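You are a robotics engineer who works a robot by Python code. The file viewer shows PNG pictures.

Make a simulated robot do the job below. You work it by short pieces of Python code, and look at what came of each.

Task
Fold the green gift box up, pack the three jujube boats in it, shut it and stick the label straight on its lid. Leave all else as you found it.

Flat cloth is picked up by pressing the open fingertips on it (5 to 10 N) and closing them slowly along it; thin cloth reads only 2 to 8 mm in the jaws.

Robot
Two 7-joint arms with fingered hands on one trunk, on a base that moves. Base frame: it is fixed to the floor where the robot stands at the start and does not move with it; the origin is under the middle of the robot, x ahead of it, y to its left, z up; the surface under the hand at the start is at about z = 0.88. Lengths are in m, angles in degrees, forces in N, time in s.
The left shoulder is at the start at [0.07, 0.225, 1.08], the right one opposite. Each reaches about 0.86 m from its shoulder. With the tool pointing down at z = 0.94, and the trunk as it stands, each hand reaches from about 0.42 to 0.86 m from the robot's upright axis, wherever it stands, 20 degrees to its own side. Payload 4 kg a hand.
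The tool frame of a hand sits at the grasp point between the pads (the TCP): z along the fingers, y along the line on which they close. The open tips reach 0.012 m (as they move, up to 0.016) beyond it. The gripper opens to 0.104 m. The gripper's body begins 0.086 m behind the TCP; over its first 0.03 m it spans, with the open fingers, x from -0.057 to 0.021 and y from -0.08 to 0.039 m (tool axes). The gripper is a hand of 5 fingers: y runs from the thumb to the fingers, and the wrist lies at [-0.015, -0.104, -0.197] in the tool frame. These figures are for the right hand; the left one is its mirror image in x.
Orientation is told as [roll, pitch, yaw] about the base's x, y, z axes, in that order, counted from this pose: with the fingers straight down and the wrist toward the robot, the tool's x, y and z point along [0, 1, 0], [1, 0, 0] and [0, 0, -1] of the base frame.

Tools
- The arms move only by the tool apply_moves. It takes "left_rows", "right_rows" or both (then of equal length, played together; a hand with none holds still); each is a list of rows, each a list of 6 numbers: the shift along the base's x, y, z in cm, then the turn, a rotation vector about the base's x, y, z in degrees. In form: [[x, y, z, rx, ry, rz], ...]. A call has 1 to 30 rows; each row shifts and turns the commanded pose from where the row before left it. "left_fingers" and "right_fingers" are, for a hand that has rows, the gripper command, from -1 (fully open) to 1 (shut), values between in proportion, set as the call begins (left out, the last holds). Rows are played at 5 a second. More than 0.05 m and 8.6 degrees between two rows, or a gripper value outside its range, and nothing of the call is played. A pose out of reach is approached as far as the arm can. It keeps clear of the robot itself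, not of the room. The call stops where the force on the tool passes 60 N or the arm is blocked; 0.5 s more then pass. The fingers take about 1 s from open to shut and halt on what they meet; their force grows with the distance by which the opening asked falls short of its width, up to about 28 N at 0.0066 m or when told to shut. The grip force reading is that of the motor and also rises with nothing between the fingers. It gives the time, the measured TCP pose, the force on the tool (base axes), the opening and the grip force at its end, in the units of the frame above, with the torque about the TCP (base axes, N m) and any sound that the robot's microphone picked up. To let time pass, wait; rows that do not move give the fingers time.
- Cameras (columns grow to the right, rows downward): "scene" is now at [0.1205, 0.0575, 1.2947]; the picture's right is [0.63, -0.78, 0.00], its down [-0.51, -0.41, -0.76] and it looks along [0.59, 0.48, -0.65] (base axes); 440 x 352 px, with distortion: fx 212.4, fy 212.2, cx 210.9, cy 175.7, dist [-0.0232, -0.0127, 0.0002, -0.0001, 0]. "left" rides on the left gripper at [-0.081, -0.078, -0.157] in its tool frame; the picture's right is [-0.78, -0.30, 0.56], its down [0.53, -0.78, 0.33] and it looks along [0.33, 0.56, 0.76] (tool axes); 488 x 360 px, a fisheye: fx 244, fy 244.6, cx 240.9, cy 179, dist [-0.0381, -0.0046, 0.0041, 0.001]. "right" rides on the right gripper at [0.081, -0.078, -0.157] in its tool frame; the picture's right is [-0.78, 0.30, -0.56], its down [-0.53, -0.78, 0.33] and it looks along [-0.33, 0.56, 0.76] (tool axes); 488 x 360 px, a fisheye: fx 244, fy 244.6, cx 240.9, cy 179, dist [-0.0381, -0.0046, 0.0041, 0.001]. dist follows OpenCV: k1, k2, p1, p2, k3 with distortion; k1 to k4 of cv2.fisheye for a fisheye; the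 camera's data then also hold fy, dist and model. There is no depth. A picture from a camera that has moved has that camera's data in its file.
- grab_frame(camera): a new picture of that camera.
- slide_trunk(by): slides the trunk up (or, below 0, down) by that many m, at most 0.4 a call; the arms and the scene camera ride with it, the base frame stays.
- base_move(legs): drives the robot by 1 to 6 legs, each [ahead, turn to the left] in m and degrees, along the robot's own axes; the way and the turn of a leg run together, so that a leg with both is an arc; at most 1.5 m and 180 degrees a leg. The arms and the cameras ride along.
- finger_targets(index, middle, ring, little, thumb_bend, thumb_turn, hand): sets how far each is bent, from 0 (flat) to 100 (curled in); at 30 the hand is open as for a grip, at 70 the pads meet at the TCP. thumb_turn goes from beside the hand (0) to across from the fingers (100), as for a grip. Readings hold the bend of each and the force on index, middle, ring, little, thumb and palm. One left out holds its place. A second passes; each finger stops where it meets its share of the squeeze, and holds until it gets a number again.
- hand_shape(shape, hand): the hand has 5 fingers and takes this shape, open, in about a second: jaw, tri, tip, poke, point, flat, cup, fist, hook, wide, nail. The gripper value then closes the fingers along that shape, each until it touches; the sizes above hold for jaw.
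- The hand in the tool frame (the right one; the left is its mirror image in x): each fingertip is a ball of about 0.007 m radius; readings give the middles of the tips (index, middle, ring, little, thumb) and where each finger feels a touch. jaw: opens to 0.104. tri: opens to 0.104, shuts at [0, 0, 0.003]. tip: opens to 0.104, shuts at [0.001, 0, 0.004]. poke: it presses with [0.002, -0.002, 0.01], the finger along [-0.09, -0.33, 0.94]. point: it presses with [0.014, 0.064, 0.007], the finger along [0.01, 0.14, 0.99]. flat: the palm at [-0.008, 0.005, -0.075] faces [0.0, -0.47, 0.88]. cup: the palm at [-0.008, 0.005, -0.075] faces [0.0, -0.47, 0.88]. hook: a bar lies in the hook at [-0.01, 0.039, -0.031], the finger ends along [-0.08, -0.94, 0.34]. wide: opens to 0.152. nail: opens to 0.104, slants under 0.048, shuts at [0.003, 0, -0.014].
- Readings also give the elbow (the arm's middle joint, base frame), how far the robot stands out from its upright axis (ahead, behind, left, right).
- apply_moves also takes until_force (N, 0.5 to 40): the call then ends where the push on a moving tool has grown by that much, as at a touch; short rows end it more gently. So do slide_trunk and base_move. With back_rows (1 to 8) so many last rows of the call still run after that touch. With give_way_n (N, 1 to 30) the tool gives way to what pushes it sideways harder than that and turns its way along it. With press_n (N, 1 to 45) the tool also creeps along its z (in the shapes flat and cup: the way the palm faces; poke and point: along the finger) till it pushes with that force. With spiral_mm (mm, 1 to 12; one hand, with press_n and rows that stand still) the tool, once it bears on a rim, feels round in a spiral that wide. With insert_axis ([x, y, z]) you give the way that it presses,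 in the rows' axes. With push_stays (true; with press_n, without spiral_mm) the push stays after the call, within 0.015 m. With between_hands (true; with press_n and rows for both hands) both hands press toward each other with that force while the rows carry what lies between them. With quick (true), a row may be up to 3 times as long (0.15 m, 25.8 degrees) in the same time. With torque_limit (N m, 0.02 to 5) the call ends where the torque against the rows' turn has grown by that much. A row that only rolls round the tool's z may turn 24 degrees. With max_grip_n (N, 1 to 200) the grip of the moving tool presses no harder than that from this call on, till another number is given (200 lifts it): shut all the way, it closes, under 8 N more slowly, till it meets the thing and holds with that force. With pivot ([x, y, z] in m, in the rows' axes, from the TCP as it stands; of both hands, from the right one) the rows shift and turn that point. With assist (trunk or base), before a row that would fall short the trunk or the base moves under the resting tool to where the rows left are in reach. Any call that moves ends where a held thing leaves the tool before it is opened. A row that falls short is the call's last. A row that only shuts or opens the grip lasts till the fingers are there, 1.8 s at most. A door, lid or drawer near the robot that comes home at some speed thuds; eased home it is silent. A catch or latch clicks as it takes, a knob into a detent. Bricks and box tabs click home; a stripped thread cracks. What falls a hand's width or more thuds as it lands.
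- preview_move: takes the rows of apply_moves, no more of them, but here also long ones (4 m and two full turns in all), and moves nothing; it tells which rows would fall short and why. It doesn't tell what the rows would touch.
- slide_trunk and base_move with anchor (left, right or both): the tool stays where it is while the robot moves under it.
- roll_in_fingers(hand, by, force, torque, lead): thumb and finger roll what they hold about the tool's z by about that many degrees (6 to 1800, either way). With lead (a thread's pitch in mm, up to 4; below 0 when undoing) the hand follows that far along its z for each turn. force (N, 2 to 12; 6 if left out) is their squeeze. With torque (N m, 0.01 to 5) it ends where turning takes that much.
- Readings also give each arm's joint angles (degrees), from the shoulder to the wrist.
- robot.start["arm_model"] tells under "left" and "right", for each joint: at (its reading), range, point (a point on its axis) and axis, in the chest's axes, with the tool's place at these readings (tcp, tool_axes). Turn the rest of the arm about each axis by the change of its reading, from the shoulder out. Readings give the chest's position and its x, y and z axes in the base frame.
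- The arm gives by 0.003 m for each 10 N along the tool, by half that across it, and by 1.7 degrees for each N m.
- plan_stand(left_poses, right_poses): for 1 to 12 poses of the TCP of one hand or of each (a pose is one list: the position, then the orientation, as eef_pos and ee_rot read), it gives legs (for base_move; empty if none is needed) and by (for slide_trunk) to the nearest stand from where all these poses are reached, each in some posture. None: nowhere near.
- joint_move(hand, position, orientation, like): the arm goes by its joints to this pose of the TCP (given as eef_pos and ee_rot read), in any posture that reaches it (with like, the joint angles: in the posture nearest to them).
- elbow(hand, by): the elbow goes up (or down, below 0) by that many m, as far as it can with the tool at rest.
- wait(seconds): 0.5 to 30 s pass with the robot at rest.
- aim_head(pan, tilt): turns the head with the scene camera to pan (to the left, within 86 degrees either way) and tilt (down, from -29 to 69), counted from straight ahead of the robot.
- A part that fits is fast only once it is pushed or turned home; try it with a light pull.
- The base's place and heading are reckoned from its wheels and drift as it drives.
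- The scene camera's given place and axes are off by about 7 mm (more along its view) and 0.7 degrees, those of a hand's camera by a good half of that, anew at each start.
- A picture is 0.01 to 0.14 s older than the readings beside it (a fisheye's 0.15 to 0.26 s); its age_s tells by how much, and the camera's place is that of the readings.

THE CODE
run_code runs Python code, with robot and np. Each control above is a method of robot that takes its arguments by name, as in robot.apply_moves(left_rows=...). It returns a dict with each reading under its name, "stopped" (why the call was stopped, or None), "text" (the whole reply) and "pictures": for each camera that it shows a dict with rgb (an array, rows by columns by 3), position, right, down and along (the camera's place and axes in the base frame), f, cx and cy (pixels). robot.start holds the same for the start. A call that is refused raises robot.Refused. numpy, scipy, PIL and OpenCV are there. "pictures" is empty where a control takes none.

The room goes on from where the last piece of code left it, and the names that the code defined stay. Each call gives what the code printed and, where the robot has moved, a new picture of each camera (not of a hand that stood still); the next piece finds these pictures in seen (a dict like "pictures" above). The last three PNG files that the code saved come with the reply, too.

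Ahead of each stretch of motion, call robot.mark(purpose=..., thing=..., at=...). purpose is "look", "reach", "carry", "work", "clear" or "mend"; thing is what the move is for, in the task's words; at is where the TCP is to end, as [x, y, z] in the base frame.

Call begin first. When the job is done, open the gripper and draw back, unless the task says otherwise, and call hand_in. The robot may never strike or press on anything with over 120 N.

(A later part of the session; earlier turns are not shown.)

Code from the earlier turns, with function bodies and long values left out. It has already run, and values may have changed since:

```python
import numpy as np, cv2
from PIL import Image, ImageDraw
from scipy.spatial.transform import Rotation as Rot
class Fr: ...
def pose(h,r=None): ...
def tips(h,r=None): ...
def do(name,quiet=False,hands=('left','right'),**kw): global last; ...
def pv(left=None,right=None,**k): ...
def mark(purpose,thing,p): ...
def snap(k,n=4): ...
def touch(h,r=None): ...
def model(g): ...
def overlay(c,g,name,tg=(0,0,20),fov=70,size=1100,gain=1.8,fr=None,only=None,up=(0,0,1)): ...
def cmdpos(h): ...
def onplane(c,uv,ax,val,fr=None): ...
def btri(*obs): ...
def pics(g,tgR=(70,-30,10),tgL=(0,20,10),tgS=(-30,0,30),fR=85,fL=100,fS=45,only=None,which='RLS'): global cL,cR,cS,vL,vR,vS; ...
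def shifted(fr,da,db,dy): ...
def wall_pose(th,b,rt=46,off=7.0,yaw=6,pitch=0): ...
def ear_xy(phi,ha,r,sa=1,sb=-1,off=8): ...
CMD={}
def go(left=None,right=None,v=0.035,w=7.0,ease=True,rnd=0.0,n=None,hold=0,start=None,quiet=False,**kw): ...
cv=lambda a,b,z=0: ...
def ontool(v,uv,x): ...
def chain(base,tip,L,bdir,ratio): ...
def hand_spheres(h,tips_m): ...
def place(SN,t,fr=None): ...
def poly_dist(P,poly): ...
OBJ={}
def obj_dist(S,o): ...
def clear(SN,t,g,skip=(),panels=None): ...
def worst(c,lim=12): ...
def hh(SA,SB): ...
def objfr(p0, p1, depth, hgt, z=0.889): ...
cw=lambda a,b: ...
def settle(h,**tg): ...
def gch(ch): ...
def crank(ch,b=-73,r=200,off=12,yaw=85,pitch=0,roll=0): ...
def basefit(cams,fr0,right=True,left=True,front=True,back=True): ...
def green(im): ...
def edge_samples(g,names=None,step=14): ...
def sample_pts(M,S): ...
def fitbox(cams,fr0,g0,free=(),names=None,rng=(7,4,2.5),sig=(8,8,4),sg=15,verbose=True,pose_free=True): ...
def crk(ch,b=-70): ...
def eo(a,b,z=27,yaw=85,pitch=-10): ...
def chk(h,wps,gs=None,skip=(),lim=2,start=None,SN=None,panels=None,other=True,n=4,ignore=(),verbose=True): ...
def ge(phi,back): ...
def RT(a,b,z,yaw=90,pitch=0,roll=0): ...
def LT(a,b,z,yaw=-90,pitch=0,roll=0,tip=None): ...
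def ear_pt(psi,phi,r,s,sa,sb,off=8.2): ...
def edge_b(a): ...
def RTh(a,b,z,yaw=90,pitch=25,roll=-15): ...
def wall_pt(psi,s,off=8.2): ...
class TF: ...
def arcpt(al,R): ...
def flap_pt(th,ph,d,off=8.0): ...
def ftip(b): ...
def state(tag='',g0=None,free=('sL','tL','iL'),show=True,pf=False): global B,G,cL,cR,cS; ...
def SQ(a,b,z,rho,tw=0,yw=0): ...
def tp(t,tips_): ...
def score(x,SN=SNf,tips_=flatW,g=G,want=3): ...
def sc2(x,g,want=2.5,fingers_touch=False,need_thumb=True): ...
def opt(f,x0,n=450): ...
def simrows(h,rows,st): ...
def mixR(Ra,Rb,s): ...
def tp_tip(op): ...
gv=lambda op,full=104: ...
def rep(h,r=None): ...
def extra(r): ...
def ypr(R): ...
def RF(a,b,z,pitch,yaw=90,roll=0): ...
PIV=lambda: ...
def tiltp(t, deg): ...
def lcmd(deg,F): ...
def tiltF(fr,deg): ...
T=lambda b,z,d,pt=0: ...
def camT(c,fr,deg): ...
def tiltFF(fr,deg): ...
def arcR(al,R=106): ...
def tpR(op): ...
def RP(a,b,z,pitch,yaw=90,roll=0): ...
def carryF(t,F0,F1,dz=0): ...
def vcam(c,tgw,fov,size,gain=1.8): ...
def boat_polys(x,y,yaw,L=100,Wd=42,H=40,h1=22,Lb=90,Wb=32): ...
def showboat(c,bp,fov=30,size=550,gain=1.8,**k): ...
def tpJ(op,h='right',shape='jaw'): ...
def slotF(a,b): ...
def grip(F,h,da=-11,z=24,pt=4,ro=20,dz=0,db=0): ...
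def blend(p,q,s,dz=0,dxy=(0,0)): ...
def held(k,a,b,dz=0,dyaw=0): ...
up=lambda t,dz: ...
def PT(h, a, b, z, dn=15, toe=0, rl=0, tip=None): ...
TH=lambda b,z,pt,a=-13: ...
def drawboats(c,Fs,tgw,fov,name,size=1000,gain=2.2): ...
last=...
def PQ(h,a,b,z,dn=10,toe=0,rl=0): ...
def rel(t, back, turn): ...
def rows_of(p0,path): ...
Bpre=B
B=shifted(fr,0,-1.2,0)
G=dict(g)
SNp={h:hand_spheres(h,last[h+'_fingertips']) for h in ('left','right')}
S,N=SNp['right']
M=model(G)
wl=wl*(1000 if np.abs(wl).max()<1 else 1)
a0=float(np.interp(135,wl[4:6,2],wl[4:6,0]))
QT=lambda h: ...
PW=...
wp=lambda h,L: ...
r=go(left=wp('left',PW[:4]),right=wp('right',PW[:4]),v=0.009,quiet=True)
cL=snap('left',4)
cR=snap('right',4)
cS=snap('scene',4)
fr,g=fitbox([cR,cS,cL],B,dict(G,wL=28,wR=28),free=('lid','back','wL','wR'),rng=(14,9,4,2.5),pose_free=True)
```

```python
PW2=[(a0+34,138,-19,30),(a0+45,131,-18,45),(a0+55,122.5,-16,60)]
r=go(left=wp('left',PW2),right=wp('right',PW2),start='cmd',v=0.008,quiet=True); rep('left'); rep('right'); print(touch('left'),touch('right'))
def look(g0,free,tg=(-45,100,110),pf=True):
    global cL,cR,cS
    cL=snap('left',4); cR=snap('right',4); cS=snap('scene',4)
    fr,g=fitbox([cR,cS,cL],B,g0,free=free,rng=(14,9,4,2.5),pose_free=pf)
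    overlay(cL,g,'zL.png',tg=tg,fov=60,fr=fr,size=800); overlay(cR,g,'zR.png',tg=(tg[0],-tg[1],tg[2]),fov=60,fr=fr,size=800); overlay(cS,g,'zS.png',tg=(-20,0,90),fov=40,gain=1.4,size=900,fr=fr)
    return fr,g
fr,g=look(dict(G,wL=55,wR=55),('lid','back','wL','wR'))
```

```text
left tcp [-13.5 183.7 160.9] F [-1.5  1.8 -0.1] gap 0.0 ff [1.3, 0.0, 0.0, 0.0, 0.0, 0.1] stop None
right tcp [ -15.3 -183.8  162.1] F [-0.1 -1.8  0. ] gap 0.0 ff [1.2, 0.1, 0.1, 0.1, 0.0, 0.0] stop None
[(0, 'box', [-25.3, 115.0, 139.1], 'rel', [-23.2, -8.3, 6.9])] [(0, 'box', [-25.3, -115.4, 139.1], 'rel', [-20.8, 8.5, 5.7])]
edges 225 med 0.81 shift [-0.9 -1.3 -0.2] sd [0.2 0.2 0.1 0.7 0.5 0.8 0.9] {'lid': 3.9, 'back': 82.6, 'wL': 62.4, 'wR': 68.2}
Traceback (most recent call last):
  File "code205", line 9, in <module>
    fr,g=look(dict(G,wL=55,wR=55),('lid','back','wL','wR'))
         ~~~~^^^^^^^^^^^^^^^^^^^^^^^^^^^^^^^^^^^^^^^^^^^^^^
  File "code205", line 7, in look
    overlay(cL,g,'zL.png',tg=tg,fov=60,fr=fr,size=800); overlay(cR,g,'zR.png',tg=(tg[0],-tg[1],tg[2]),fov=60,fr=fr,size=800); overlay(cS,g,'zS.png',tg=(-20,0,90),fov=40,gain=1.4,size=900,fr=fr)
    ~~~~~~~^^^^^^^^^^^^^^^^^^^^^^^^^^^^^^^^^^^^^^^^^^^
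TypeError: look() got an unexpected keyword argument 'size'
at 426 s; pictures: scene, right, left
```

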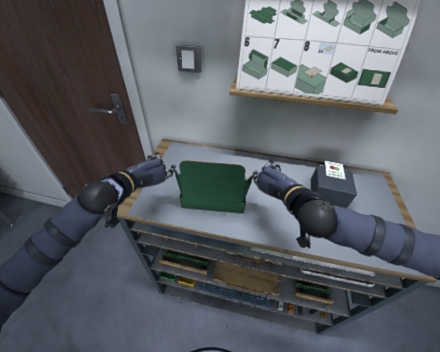

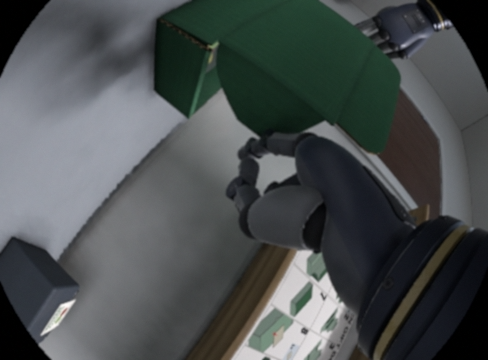

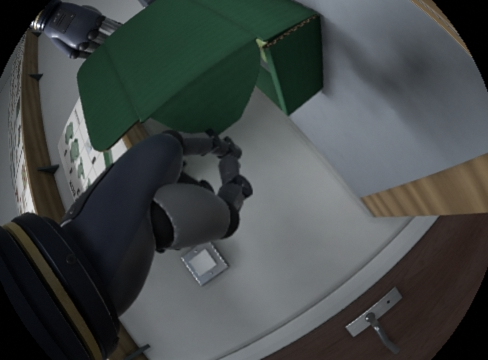

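```python
def overlay(c,g,name,tg=(0,0,20),fov=70,size=1100,gain=1.8,fr=None,only=None,up=None):
    fr=fr or B; im,pj,rf=vcam(c,fr.w(np.array(tg)/1000),fov,size,gain); o=np.array(c['position']); zz=fr.w(np.array(tg)/1000)-o
    for k,P in model(g).items():
        if only is not None and k not in only: continue
        P=np.array(P,float); P=P/1000 if np.abs(P).max()>1 else P; Wp=np.array([fr.w(p) for p in P])
        for i in range(len(Wp)):
            seg=np.linspace(Wp[i],Wp[(i+1)%len(Wp)],8); seg=seg[(seg-o)@zz/np.linalg.norm(zz)>0.01]
            if len(seg)>1: cv2.polylines(im,[np.round(np.clip(pj(seg),-9000,9000)*16).astype(np.int32)],False,(255,0,0),1,cv2.LINE_AA,4)
    if name: Image.fromarray(im).save(name)
    return im
def survey(g0,free,tg=(-45,100,110),pf=True,rng=(14,9,4,2.5),fov=60):
    global cL,cR,cS
    cL=snap('left',4); cR=snap('right',4); cS=snap('scene',4)
    fr,g=fitbox([cR,cS,cL],B,g0,free=free,rng=rng,pose_free=pf)
    a=overlay(cL,g,None,tg=tg,fov=fov,fr=fr,size=800); b=overlay(cR,g,None,tg=(tg[0],-tg[1],tg[2]),fov=fov,fr=fr,size=800); Image.fromarray(np.hstack([a,b])).save('zLR.png')
    overlay(cS,g,'zS.png',tg=(-20,0,90),fov=40,gain=1.4,size=900,fr=fr)
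    return fr,g
fr,g=survey(dict(G,wL=62,wR=66),('lid','back','wL','wR'))
print(last['left_fingertips'],last['right_fingertips'],last['left_shape'])
```

```text
edges 218 med 0.82 shift [-0.9 -1.2 -0.2] sd [0.3 0.2 0.1 0.7 0.5 0.8 0.9] {'lid': 4.0, 'back': 82.5, 'wL': 61.9, 'wR': 68.1}
[[-0.0152, 0.0661, -0.0012], [0.0096, -0.0065, -0.0572], [0.0253, -0.0101, -0.0631], [0.0367, -0.0098, -0.0672], [-0.0182, 0.0314, -0.0272]] [[0.0155, 0.0654, -0.0015], [-0.0103, -0.0064, -0.0578], [-0.025, -0.0087, -0.0628], [-0.0368, -0.0105, -0.0669], [0.0177, 0.0299, -0.0269]] point
at 426 s; pictures: zLR.png, zS.png
```

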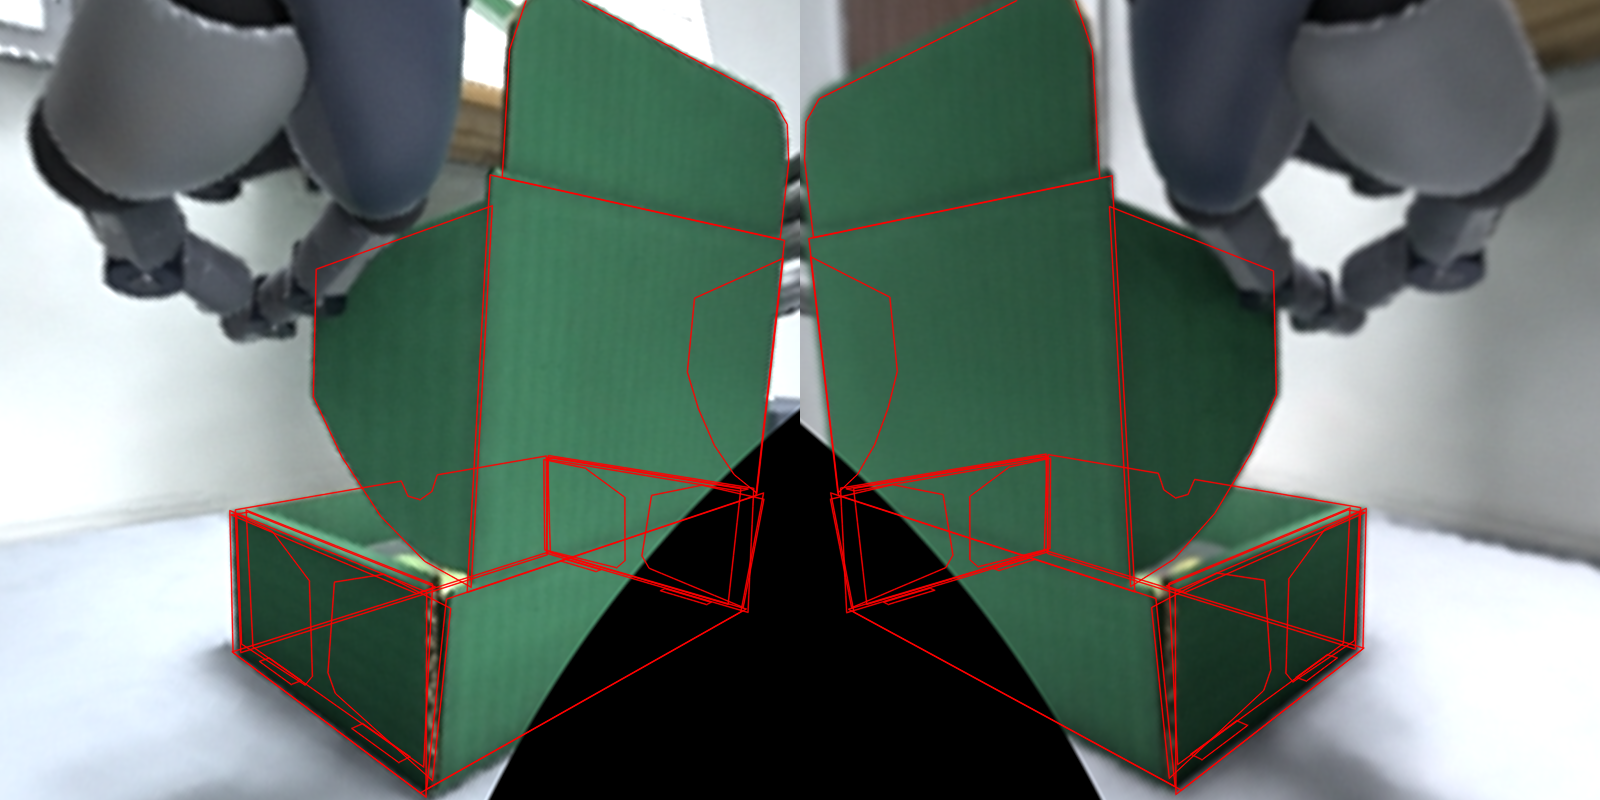

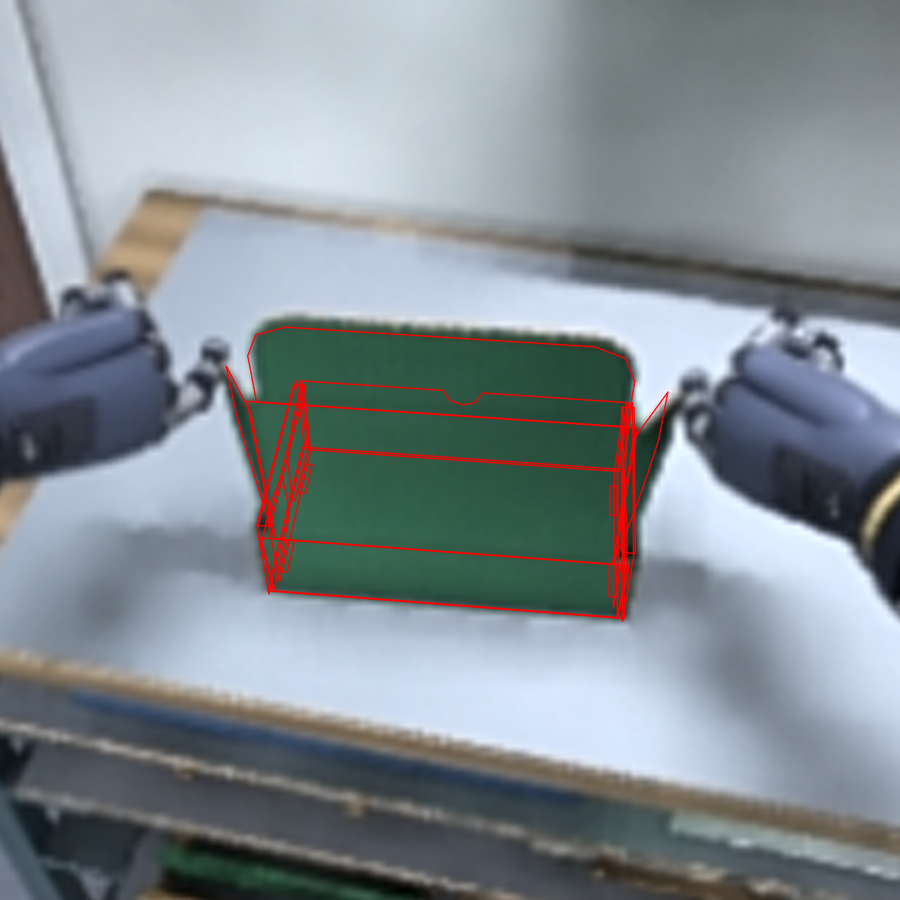

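```python
B=shifted(B,-0.5,-0.8,-0.1)
PIPt=lambda h:np.array([0.0135*(1 if h=='right' else -1),0.0597,-0.042])
def PP(h,a,b,z,dn=10,toe=0,rl=10): return PT(h,a,b*(1 if h=='left' else -1),z,dn,toe,rl,tip=PIPt(h))
pip=lambda h:(B.l(pose(h)[0]+pose(h)[1]@PIPt(h))*1000).round(1)
print(pip('left'),pip('right'))
SNp={h:hand_spheres(h,last[h+'_fingertips']) for h in ('left','right')}
G=dict(g,wL=65,wR=65)
L3=[(-41,115,-19,76),(-38.5,108.5,-25,84),(-37.5,104,-30,90)]
for a,b,toe,om in L3: print(om,worst(clear(SNp['right'],PP('right',a,b,140,10,toe),dict(G,wR=om,wL=om),(),None),12))
wq=lambda h,L:[PP(h,a,b,140,10,toe) for a,b,toe,om in L]
if pv(left=wq('left',L3),right=wq('right',L3))['text'].startswith('every'):
    r=go(left=wq('left',L3),right=wq('right',L3),v=0.008,w=3.5,quiet=True); rep('left'); rep('right'); print(touch('left'),touch('right')); print(pip('left'),pip('right'))
    fr,g=survey(dict(G,wL=88,wR=88),('lid','back','wL','wR'),rng=(9,4,2.5))
```

```text
[-41.6 118.5 141.8] [ -43.  -117.2  143.3]
76 {'wR': (3.8, 'index2')}
84 {'wR': (3.0, 'index1'), 'lid': (5.4, 'palm'), 'flap': (7.6, 'palm')}
90 {'lid': (-2.5, 'palm'), 'flap': (-0.9, 'palm'), 'wR': (1.8, 'index1')}
every row is in reach
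left fingertips at the last pose, as now bent (base frame): [[0.478, 0.497, 1.023], [0.4, 0.508, 1.072], [0.399, 0.505, 1.089], [0.399, 0.501, 1.101], [0.438, 0.503, 1.031]]
right fingertips at the last pose, as now bent (base frame): [[0.53, 0.254, 1.022], [0.461, 0.215, 1.072], [0.46, 0.217, 1.087], [0.458, 0.221, 1.1], [0.494, 0.234, 1.031]]
left tcp [-26.1 174.6 159.6] F [ 0.5  1.5 -1.3] gap 0.0 ff [1.3, 0.0, 0.0, 0.0, 0.0, 0.1] stop None
right tcp [ -25.3 -174.8  160.7] F [ 0.2 -1.2 -0.4] gap 0.0 ff [1.7, 0.1, 0.1, 0.1, 0.1, 0.0] stop None
[(0, 'box', [-21.9, 106.9, 135.3], 'rel', [-20.6, -14.1, 5.7])] [(0, 'box', [-37.5, -103.8, 141.0], 'rel', [-36.6, 19.2, 10.2])]
[-38.4 104.8 137.7] [ -37.8 -105.   138.7]
edges 176 med 0.63 shift [-0.3 -0.1  0.4] sd [0.4 0.2 0.2 1.1 0.8 0.8 0.7] {'lid': 4.8, 'back': 82.3, 'wL': 73.8, 'wR': 74.0}
at 428 s; pictures: scene, right, left, zLR.png, zS.png
```

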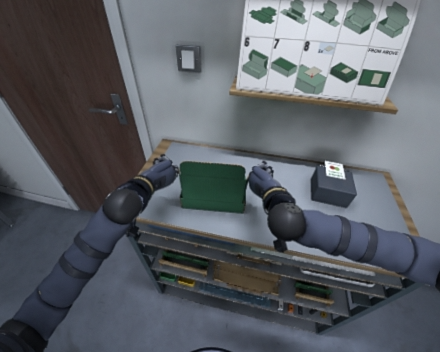

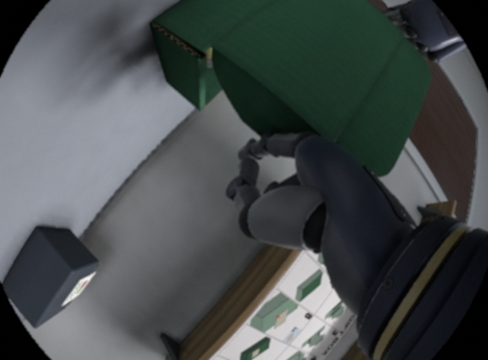

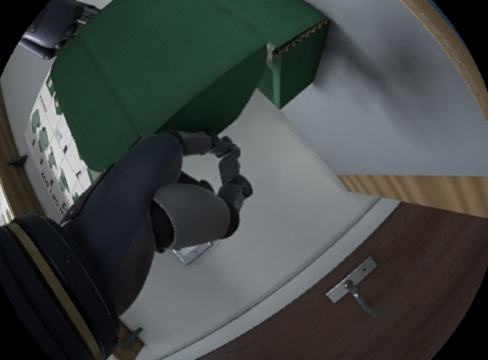

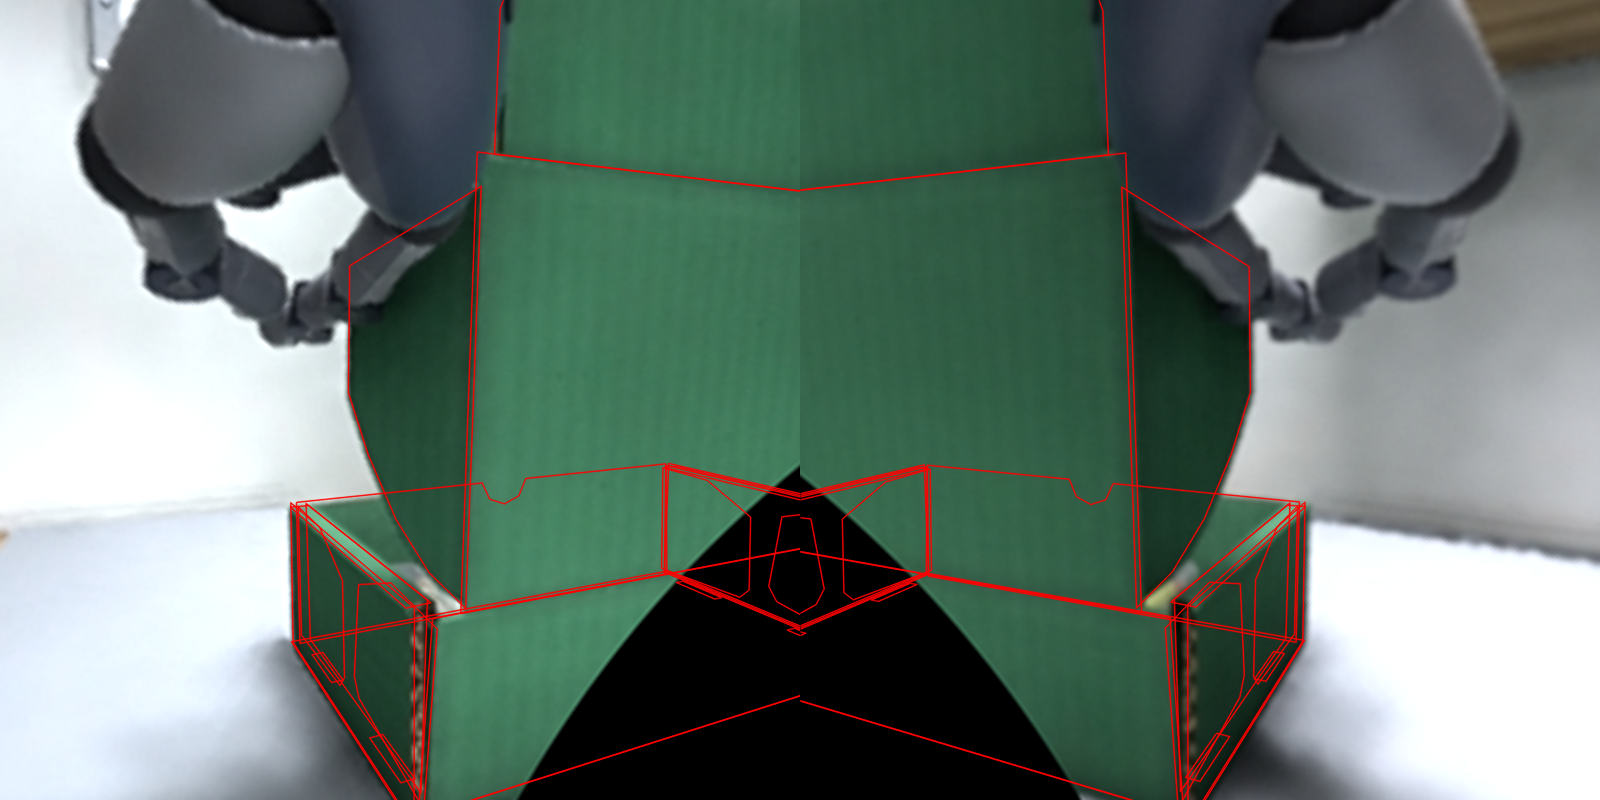

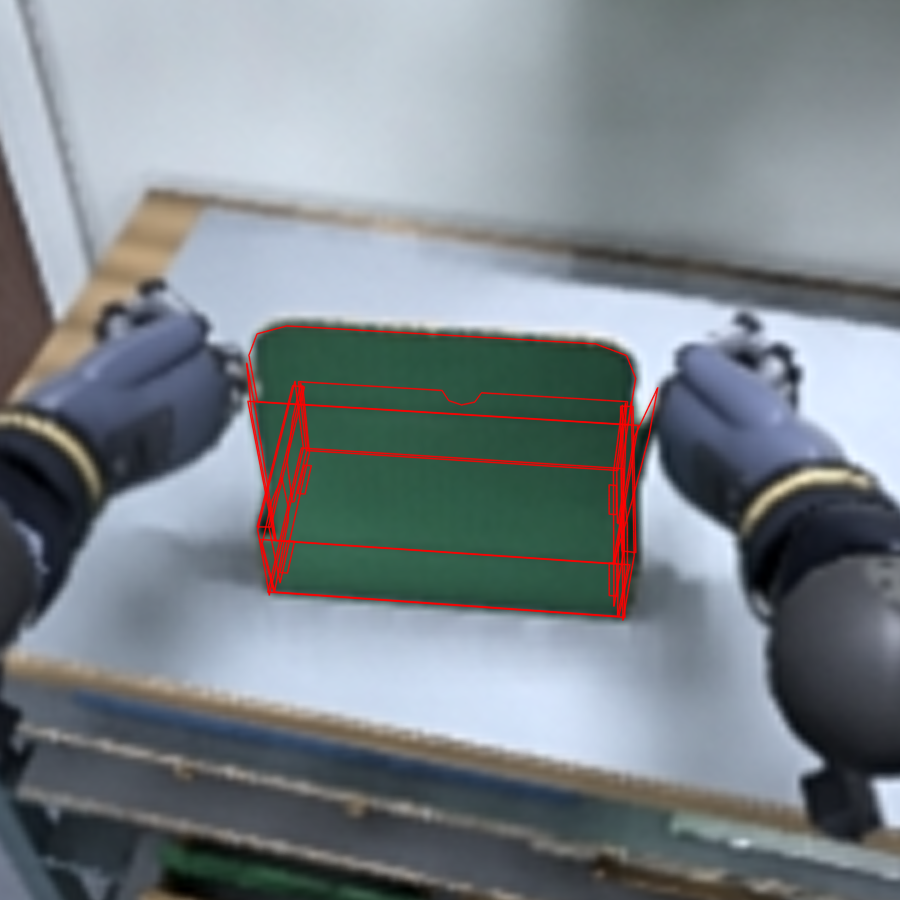

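```python
print(last['left_touch'][0],last['right_touch'][0],last['left_fingertips'][0],last['right_fingertips'][0])
L4=[(-37,99,-29,85),(-36.5,94.5,-28,90)]
r=go(left=wq('left',L4),right=wq('right',L4),start='cmd',n=4,quiet=True); rep('left'); rep('right'); print(touch('left'),touch('right')); print(pip('left'),pip('right'))
fr,g=survey(dict(G,wL=88,wR=88),('lid','back','wL','wR'),rng=(9,4,2.5))
```

```text
[-0.0117, 0.066, -0.0265] [0.0111, 0.0603, -0.0427] [-0.0139, 0.0648, -0.001] [0.0143, 0.063, -0.0003]
left tcp [-24.3 163.3 159.9] F [0.4 2.6 1.3] gap 0.0962 ff [2.3, 0.9, 0.0, 0.1, 0.0, 0.1] stop None
right tcp [ -21.5 -165.9  160.1] F [ 0.4 -5.8  0.6] gap 0.0 ff [2.4, 2.9, 0.0, 0.0, 0.0, 0.0] stop None
[(0, 'box', [-42.1, 91.5, 140.5], 'rel', [-40.2, -19.9, 9.4]), (1, 'box', [-73.3, 90.1, 168.3], 'rel', [0.9, -50.5, -11.4])] [(0, 'box', [-39.7, -95.2, 140.4], 'rel', [-41.3, 16.8, 9.8]), (1, 'box', [-71.7, -93.8, 168.8], 'rel', [0.2, 49.1, -11.7])]
[-38.9  93.7 138.5] [-36.3 -96.4 138.5]
edges 181 med 0.57 shift [-0.3  0.5  0.2] sd [0.4 0.2 0.2 1.  0.8 0.5 0.5] {'lid': 1.6, 'back': 84.4, 'wL': 91.1, 'wR': 87.1}
at 429 s; pictures: scene, right, left, zLR.png, zS.png
```

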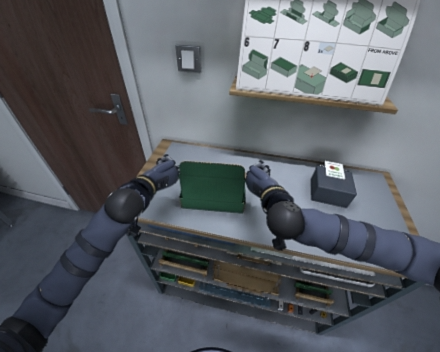

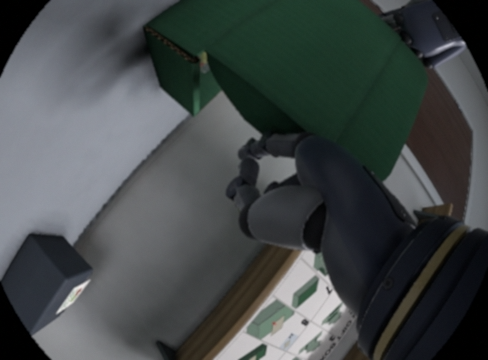

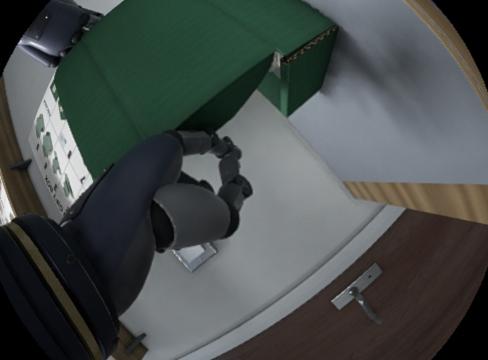

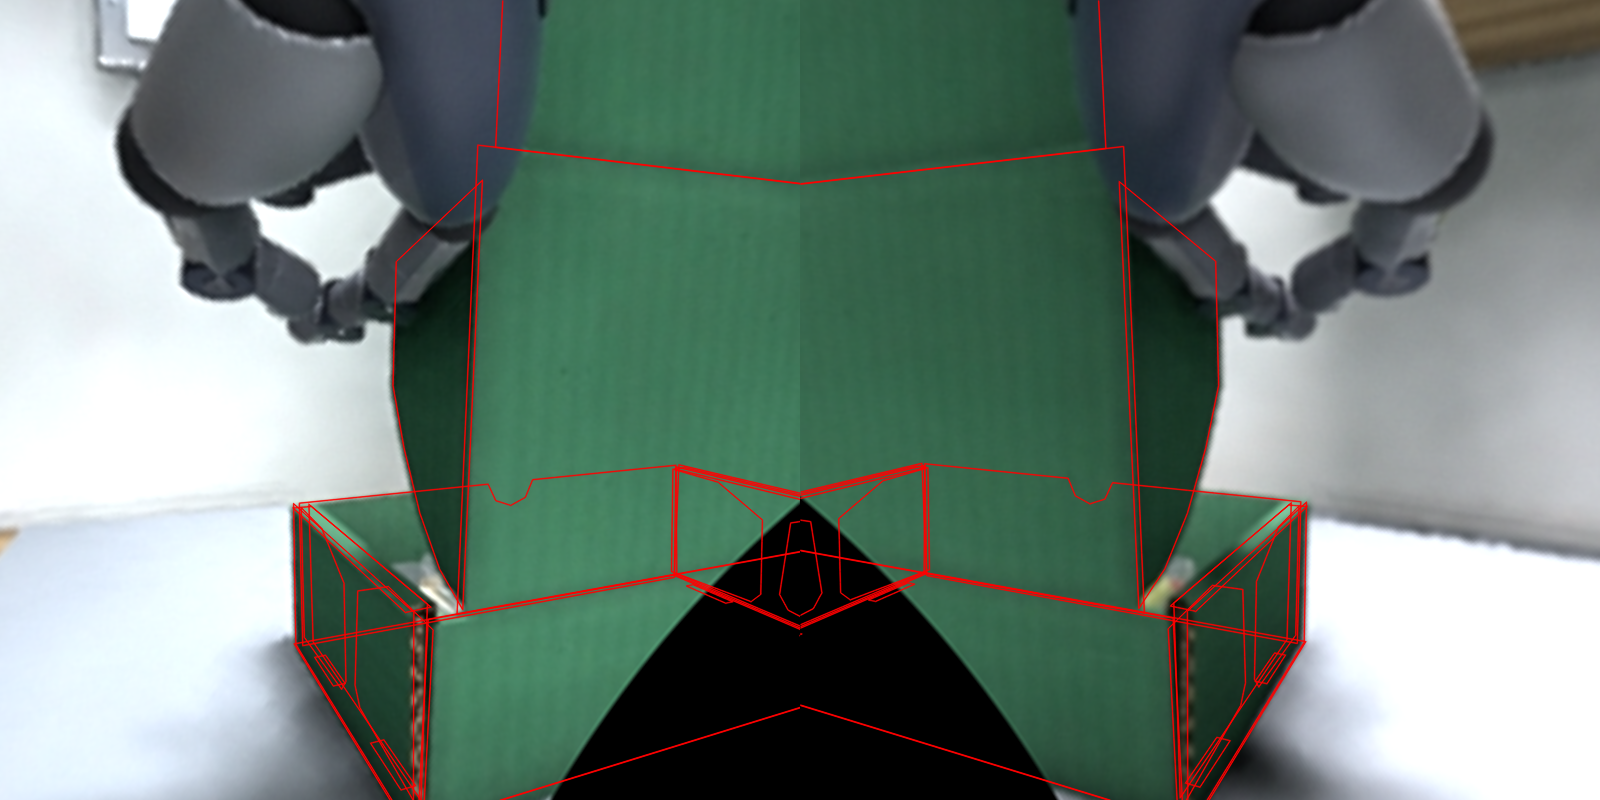

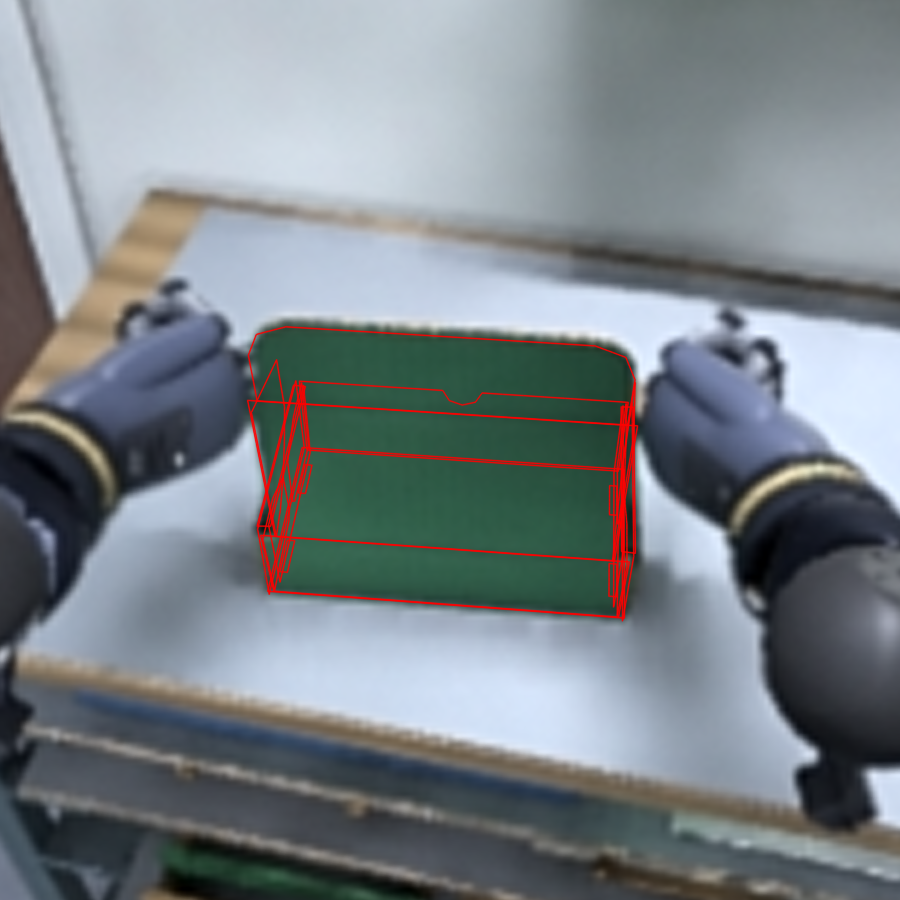

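```python
G=dict(g)
for h in ('left','right'): CMD[h]=(cmdpos(h)[0],pose(h)[1])
def rotab(t,pt,axis,deg,dp=(0,0,0)):
    c=B.w(np.array(pt)/1000); Rr=Rot.from_rotvec(B.R@np.array(axis,float)*np.radians(deg)).as_matrix()
    return (c+Rr@(t[0]-c)+B.R@np.array(dp)/1000,Rr@t[1])
H0={'left':rotab(CMD['left'],(-73,90,168),(0,0,-1),1.0,(0,-1.5,0)),'right':rotab(CMD['right'],(-72,-94,168),(0,0,1),4.5,(0,0,0))}
HG=(-62.5,0,58.6)
def lidrot(h,deg,back=0,down=0):
    t=(H0[h][0]-[0,0,down/1000],H0[h][1])
    if back: t=rotab(t,(-72,0,168-down),(0,1,0),-back)
    return rotab(t,HG,(0,1,0),deg)
st1=[(0,0,1.5),(8,0,2),(17,0,2.5),(26,0,3)]; st2=[(35,0,3.3),(44,2,3.6)]; st3=[(53,14,4),(61,28,4.3),(67,38,4.5)]
for s_ in st1+st2+st3:
    p=lidrot('right',*s_); c=clear(SNp['right'],p,dict(G,lid=s_[0]+1.5,wL=90,wR=90),(),None); print(s_,{k:(round(v[0],1),v[1]) for k,v in c.items() if v[0]<25 and k not in('wR','lid','flap')},(B.l(p[0]+p[1]@np.array(last['right_fingertips'][0]))*1000).round(0))
t=pv(left=[lidrot('left',*s) for s in st1+st2+st3],right=[lidrot('right',*s) for s in st1+st2+st3])['text']
if t.startswith('every'):
    mark('work','lid of the green gift box',lidrot('right',*st3[-1]))
    r=go(left=[lidrot('left',*s) for s in st1],right=[lidrot('right',*s) for s in st1],start='cmd',v=0.009,w=4,quiet=True); rep('left'); rep('right'); print(touch('left'),touch('right'))
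    fr,g=survey(dict(G,wL=91,wR=91,lid=26,back=85),('lid','back','wL','wR'),tg=(-30,100,90))
```

```text
(0, 0, 1.5) {} [   2. -105.  128.]
(8, 0, 2) {} [  11. -105.  118.]
(17, 0, 2.5) {} [  20. -105.  105.]
(26, 0, 3) {'sR': (24.1, 'index3'), 'iR': (24.8, 'index3')} [  26. -105.   91.]
(35, 0, 3.3) {'efR': (13.8, 'index3'), 'sR': (10.0, 'index3'), 'tR': (10.9, 'index3'), 'iR': (11.2, 'index3')} [  29. -105.   77.]
(44, 2, 3.6) {'front': (20.0, 'index3'), 'efR': (0.9, 'index3'), 'sR': (-3.4, 'index3'), 'tR': (-2.7, 'index3'), 'iR': (0.3, 'index3')} [  34. -105.   63.]
(53, 14, 4) {'front': (4.0, 'index3'), 'efR': (-5.9, 'index3'), 'sR': (-6.2, 'index3'), 'tR': (-8.0, 'index3'), 'iR': (-4.9, 'index3')} [  50. -105.   53.]
(61, 28, 4.3) {'front': (-7.3, 'index3'), 'efR': (-7.3, 'index2'), 'sR': (-6.2, 'index3'), 'tR': (-8.4, 'index2'), 'iR': (-9.4, 'index2')} [  66. -105.   45.]
(67, 38, 4.5) {'front': (-8.9, 'index2'), 'efR': (-6.4, 'index2'), 'sR': (-3.0, 'index2'), 'tR': (-7.5, 'index2'), 'iR': (-7.5, 'index2')} [  77. -105.   39.]
every row is in reach
left fingertips at the last pose, as now bent (base frame): [[0.557, 0.5, 0.933], [0.512, 0.522, 1.011], [0.518, 0.521, 1.027], [0.524, 0.518, 1.037], [0.526, 0.509, 0.959]]
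right fingertips at the last pose, as now bent (base frame): [[0.601, 0.29, 0.929], [0.571, 0.247, 1.008], [0.577, 0.25, 1.021], [0.581, 0.254, 1.033], [0.578, 0.264, 0.955]]
left tcp [ 17.2 162.8 129.7] F [0.7 3.7 2.6] gap 0.0001 ff [2.2, 2.4, 0.0, 0.0, 0.0, 0.1] stop None
right tcp [  20.7 -160.   126. ] F [-0.7 -2.9  1.1] gap 0.0 ff [1.9, 1.3, 0.1, 0.0, 0.1, 0.1] stop None
[(0, 'box', [-7.9, 92.2, 120.4], 'rel', [-32.5, -17.4, 26.6]), (1, 'box', [-21.2, 92.2, 161.4], 'rel', [-1.6, -49.3, -8.2])] [(0, 'box', [-7.9, -90.1, 118.2], 'rel', [-33.3, 15.6, 27.1]), (1, 'box', [-21.0, -91.4, 160.4], 'rel', [-3.5, 49.7, -6.6])]
edges 208 med 0.84 shift [-1.3  0.4  0.5] sd [ 0.2  0.2  0.1  0.8  0.7  1.  15.3] {'lid': 23.2, 'back': 87.6, 'wL': 91.9, 'wR': 93.0}
at 432 s; pictures: scene, right, left, zLR.png, zS.png
```

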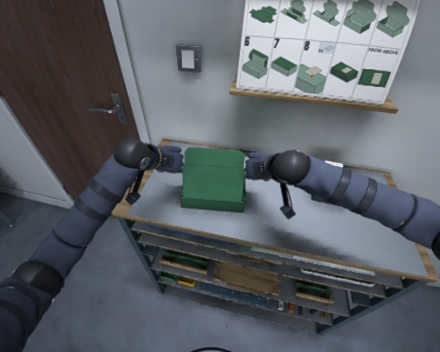

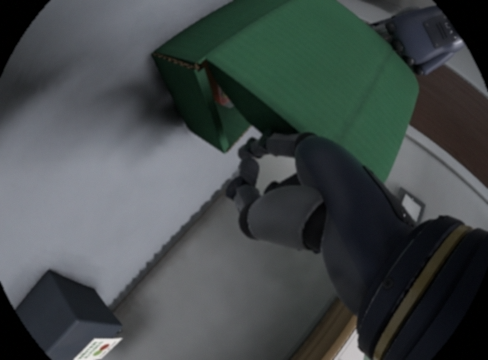

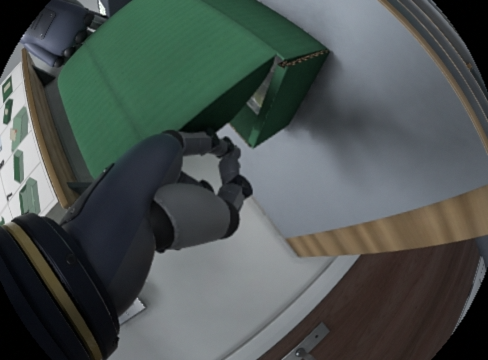

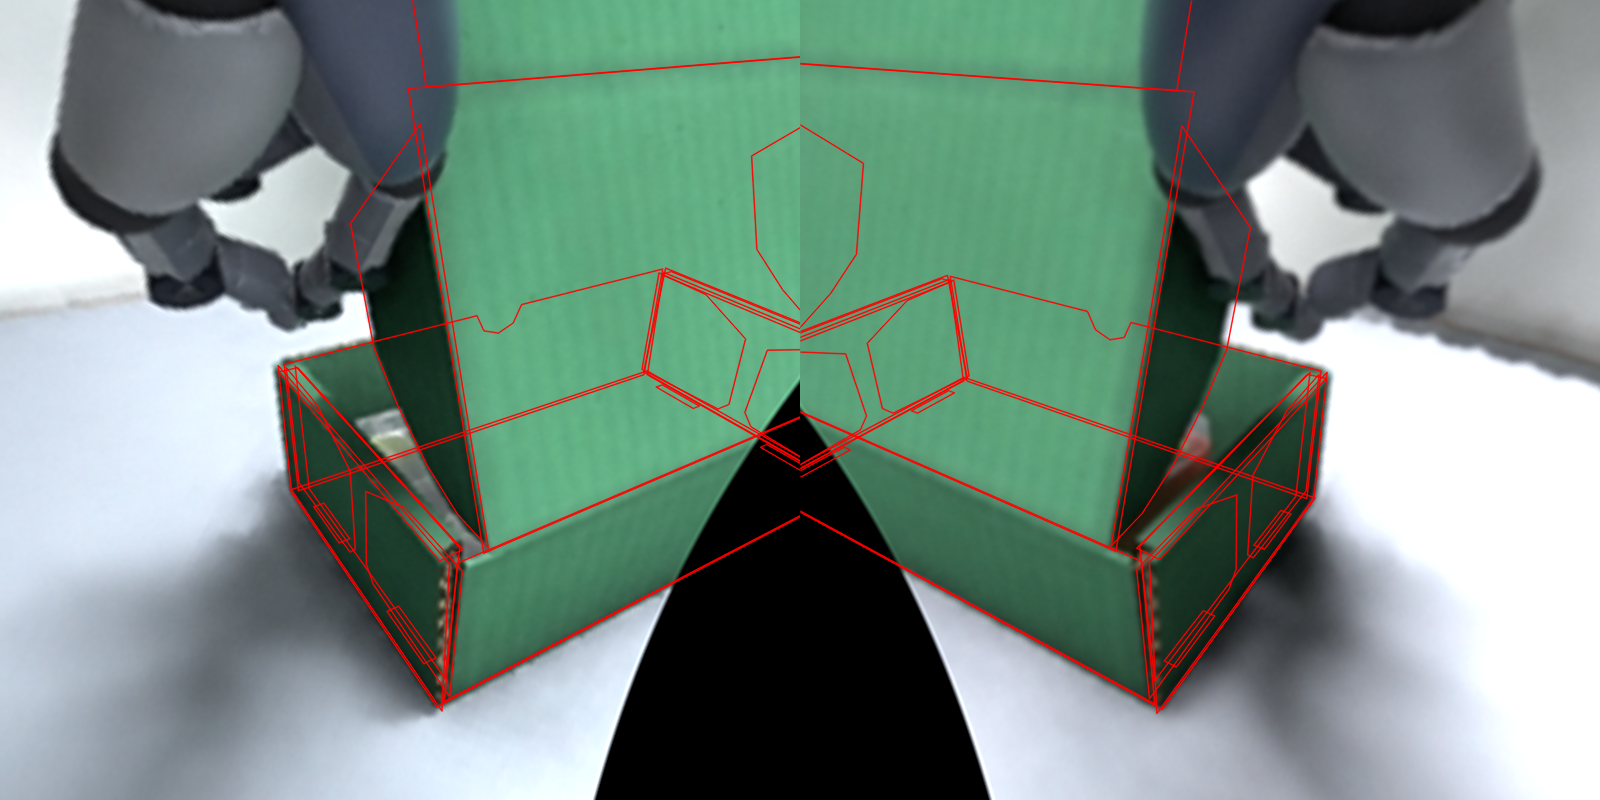

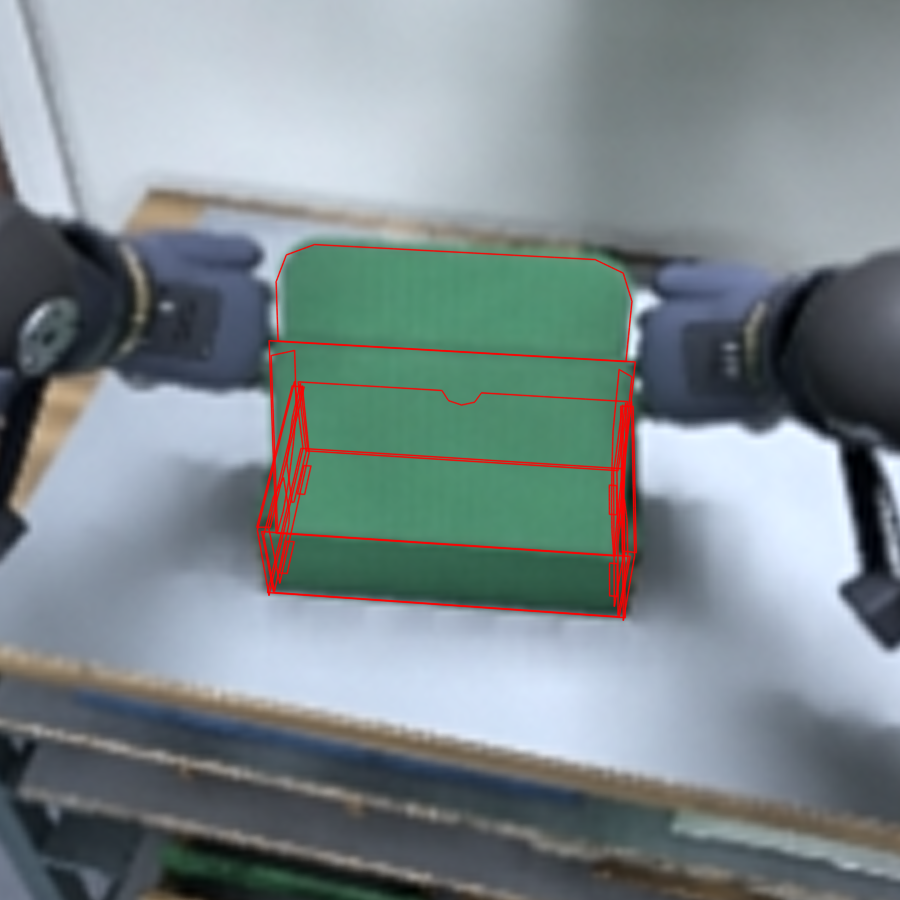

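```python
import inspect,time
g0=dict(G); g0.update(lid=23.2,back=87.6,wL=92,wR=93)
fr,g=survey(g0,['lid','back','wL','wR','flap'],tg=(-20,100,110),pf=False)
print({k:round(float(v),1) for k,v in g.items()})
for h in ('left','right'):
    rep(h); print(touch(h)); print(tips(h))
print(last['text'])
M=model(g)
for k,v in M.items(): print(k,(np.array(v)*(1000 if np.abs(np.array(v)).max()<1 else 1)).round(1).tolist())
```

```text
edges 212 med 0.83 shift [0. 0. 0.] sd [ 8.   8.   4.   0.9  0.4  1.  14.6  1.6] {'lid': 23.7, 'back': 86.1, 'wL': 91.2, 'wR': 92.7, 'flap': 3.1}
{'front': 88.0, 'efR': 90.0, 'back': 86.1, 'lid': 23.7, 'wL': 91.2, 'ebR': 90.0, 'efL': 90.0, 'ebL': 90.0, 'sL': 90.0, 'tL': 90.0, 'iL': 90.0, 'sR': 90.0, 'tR': 90.0, 'iR': 90.0, 'wR': 92.7, 'flap': 3.1}
left tcp [ 17.2 162.8 129.7] F [0.7 3.7 2.6] gap 0.0001 ff [2.2, 2.4, 0.0, 0.0, 0.0, 0.1] stop None
[(0, 'box', [-7.9, 92.2, 120.4], 'rel', [-32.5, -17.4, 26.6]), (1, 'box', [-21.2, 92.2, 161.4], 'rel', [-1.6, -49.3, -8.2])]
[[ 24.6 109.6  93.8]
 [-19.6 141.5 169.7]
 [-14.7 139.6 186. ]
 [-10.3 135.8 196.6]
 [ -6.2 125.8 117.9]]
right tcp [  20.7 -160.   126. ] F [-0.7 -2.9  1.1] gap 0.0 ff [1.9, 1.3, 0.1, 0.0, 0.1, 0.1] stop None
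[(0, 'box', [-7.9, -90.1, 118.2], 'rel', [-33.3, 15.6, 27.1]), (1, 'box', [-21.0, -91.4, 160.4], 'rel', [-3.5, 49.7, -6.6])]
[[  25.4 -105.7   91.2]
 [ -17.4 -141.1  167. ]
 [ -12.4 -138.7  181.7]
 [  -8.4 -136.6  193.5]
 [  -4.4 -125.4  115.6]]
t: 431.5
left_eef_pos: [0.4895, 0.5399, 1.0214]
left_ee_rot: [54.9, 23.5, -62.4]
left_ft_force: [-0.1, 3.8, 2.6]
left_torque: [-0.24, 0.03, -0.11]
left_finger_gap: 0.0001
left_gripper_force: 0.2
left_shape: point
left_bend: [29.0, 100.0, 100.0, 100.0, 99.0, 87.0]
left_finger forces: [2.2, 2.4, 0.0, 0.0, 0.0, 0.1]
left_fingertips: [[-0.014, 0.0631, 0.0005], [0.0096, -0.0065, -0.0572], [0.0253, -0.0101, -0.0631], [0.0367, -0.0098, -0.0672], [-0.0182, 0.0314, -0.0272]]
left_touch: [[-0.0122, 0.0596, -0.0448], [0.01, 0.0398, -0.076], -, -, -]
left_joint angles: [38.7, 22.4, -32.9, 99.7, 26.6, -72.5, -71.8]
left_elbow: [0.0684, 0.5996, 1.0415]
right_eef_pos: [0.5573, 0.2243, 1.0177]
right_ee_rot: [-54.9, 22.2, 88.5]
right_ft_force: [-0.1, -3.0, 1.1]
right_torque: [0.04, 0.07, 0.15]
right_finger_gap: 0.0
right_gripper_force: 0.1
right_shape: point
right_bend: [28.0, 100.0, 100.0, 100.0, 98.0, 87.0]
right_finger forces: [1.9, 1.3, 0.1, 0.0, 0.1, 0.1]
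right_fingertips: [[0.0141, 0.0631, 0.0006], [-0.0103, -0.0064, -0.0578], [-0.025, -0.0087, -0.0628], [-0.0368, -0.0105, -0.0669], [0.0177, 0.0299, -0.0269]]
right_touch: [[0.0119, 0.06, -0.0449], [-0.0116, 0.0402, -0.0766], -, -, -]
right_joint angles: [62.0, 40.9, -72.0, 106.8, 29.5, -64.8, -30.6]
right_elbow: [0.3299, -0.123, 1.1563]
left joints allow a turn about the tool's z of: [190.0, -70.0]
right joints allow a turn about the tool's z of: [170.0, -190.0]
trunk travel left (down, up): [-0.769, 0.171]
robot x, y, heading: [-0.093, 0.192, 17.7]
stands out: [0.67, 0.27, 0.416, 0.5]
chest position: [-0.0911, 0.1925, 1.2721]
chest axes: [[0.9527, 0.3038, 0.0004], [-0.3038, 0.9527, 0.0], [-0.0004, -0.0001, 1.0]]
head pan, tilt: [0.1, 44.0]
base [[57.7, 103.4, 0.0], [57.7, -103.4, 0.0], [-57.7, -103.4, 0.0], [-57.7, 103.4, 0.0]]
front [[56.7, 100.1, -1.0], [58.8, 100.1, 58.4], [58.8, 12.0, 58.4], [58.5, 8.0, 50.4], [58.4, 0.0, 47.4], [58.5, -8.0, 50.4], [58.8, -12.0, 58.4], [58.8, -100.1, 58.4], [56.7, -100.1, -1.0]]
back [[-56.7, 100.1, -0.9], [-60.7, 100.1, 57.7], [-60.7, -100.1, 57.7], [-56.7, -100.1, -0.9]]
lid [[-60.8, 92.1, 57.3], [-23.0, 92.1, 162.9], [-23.0, -92.1, 162.9], [-60.8, -92.1, 57.3]]
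flap [[-23.0, 87.5, 162.8], [-10.8, 87.5, 191.8], [-5.4, 82.0, 204.7], [-3.1, 68.0, 210.2], [-3.1, -68.0, 210.2], [-5.4, -82.0, 204.7], [-10.8, -87.5, 191.8], [-23.0, -87.5, 162.8]]
efL [[57.8, 99.1, 2.0], [9.1, 99.1, 3.7], [4.3, 99.1, 8.9], [5.5, 99.1, 43.1], [30.7, 99.1, 55.3], [59.7, 99.1, 56.3]]
ebL [[-57.9, 99.1, 2.0], [-9.3, 99.1, 5.3], [-4.7, 99.1, 10.7], [-7.0, 99.1, 43.9], [-32.6, 99.1, 55.2], [-61.6, 99.1, 55.2]]
wL [[-61.3, 91.1, 59.1], [-46.5, 90.8, 59.1], [-29.6, 90.5, 64.7], [-12.0, 90.2, 75.4], [3.2, 90.0, 88.0], [15.7, 90.0, 122.9], [-26.5, 91.1, 156.0]]
sL [[59.0, 102.4, -1.0], [59.0, 102.4, 58.4], [-59.0, 102.4, 58.4], [-59.0, 102.4, -1.0]]
tL [[56.0, 103.4, 57.4], [55.5, 96.0, 57.4], [-55.5, 96.0, 57.4], [-56.0, 103.4, 57.4]]
iL [[55.5, 97.0, 58.4], [52.0, 97.0, 2.2], [-52.0, 97.0, 2.2], [-55.5, 97.0, 58.4]]
slotL1 [[19.0, 94.5, 0.0], [43.0, 94.5, 0.0], [43.0, 99.0, 0.0], [19.0, 99.0, 0.0]]
slotL-1 [[-19.0, 94.5, 0.0], [-43.0, 94.5, 0.0], [-43.0, 99.0, 0.0], [-19.0, 99.0, 0.0]]
efR [[57.8, -99.1, 2.0], [9.1, -99.1, 3.7], [4.3, -99.1, 8.9], [5.5, -99.1, 43.1], [30.7, -99.1, 55.3], [59.7, -99.1, 56.3]]
ebR [[-57.9, -99.1, 2.0], [-9.3, -99.1, 5.3], [-4.7, -99.1, 10.7], [-7.0, -99.1, 43.9], [-32.6, -99.1, 55.2], [-61.6, -99.1, 55.2]]
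wR [[-61.3, -91.1, 59.1], [-46.5, -90.4, 59.1], [-29.6, -89.8, 64.8], [-12.0, -89.1, 75.4], [3.1, -88.7, 88.1], [15.6, -88.7, 122.9], [-26.5, -91.1, 156.1]]
sR [[59.0, -102.4, -1.0], [59.0, -102.4, 58.4], [-59.0, -102.4, 58.4], [-59.0, -102.4, -1.0]]
tR [[56.0, -103.4, 57.4], [55.5, -96.0, 57.4], [-55.5, -96.0, 57.4], [-56.0, -103.4, 57.4]]
iR [[55.5, -97.0, 58.4], [52.0, -97.0, 2.2], [-52.0, -97.0, 2.2], [-55.5, -97.0, 58.4]]
slotR1 [[19.0, -94.5, 0.0], [43.0, -94.5, 0.0], [43.0, -99.0, 0.0], [19.0, -99.0, 0.0]]
slotR-1 [[-19.0, -94.5, 0.0], [-43.0, -94.5, 0.0], [-43.0, -99.0, 0.0], [-19.0, -99.0, 0.0]]
at 432 s; pictures: zLR.png, zS.png
```

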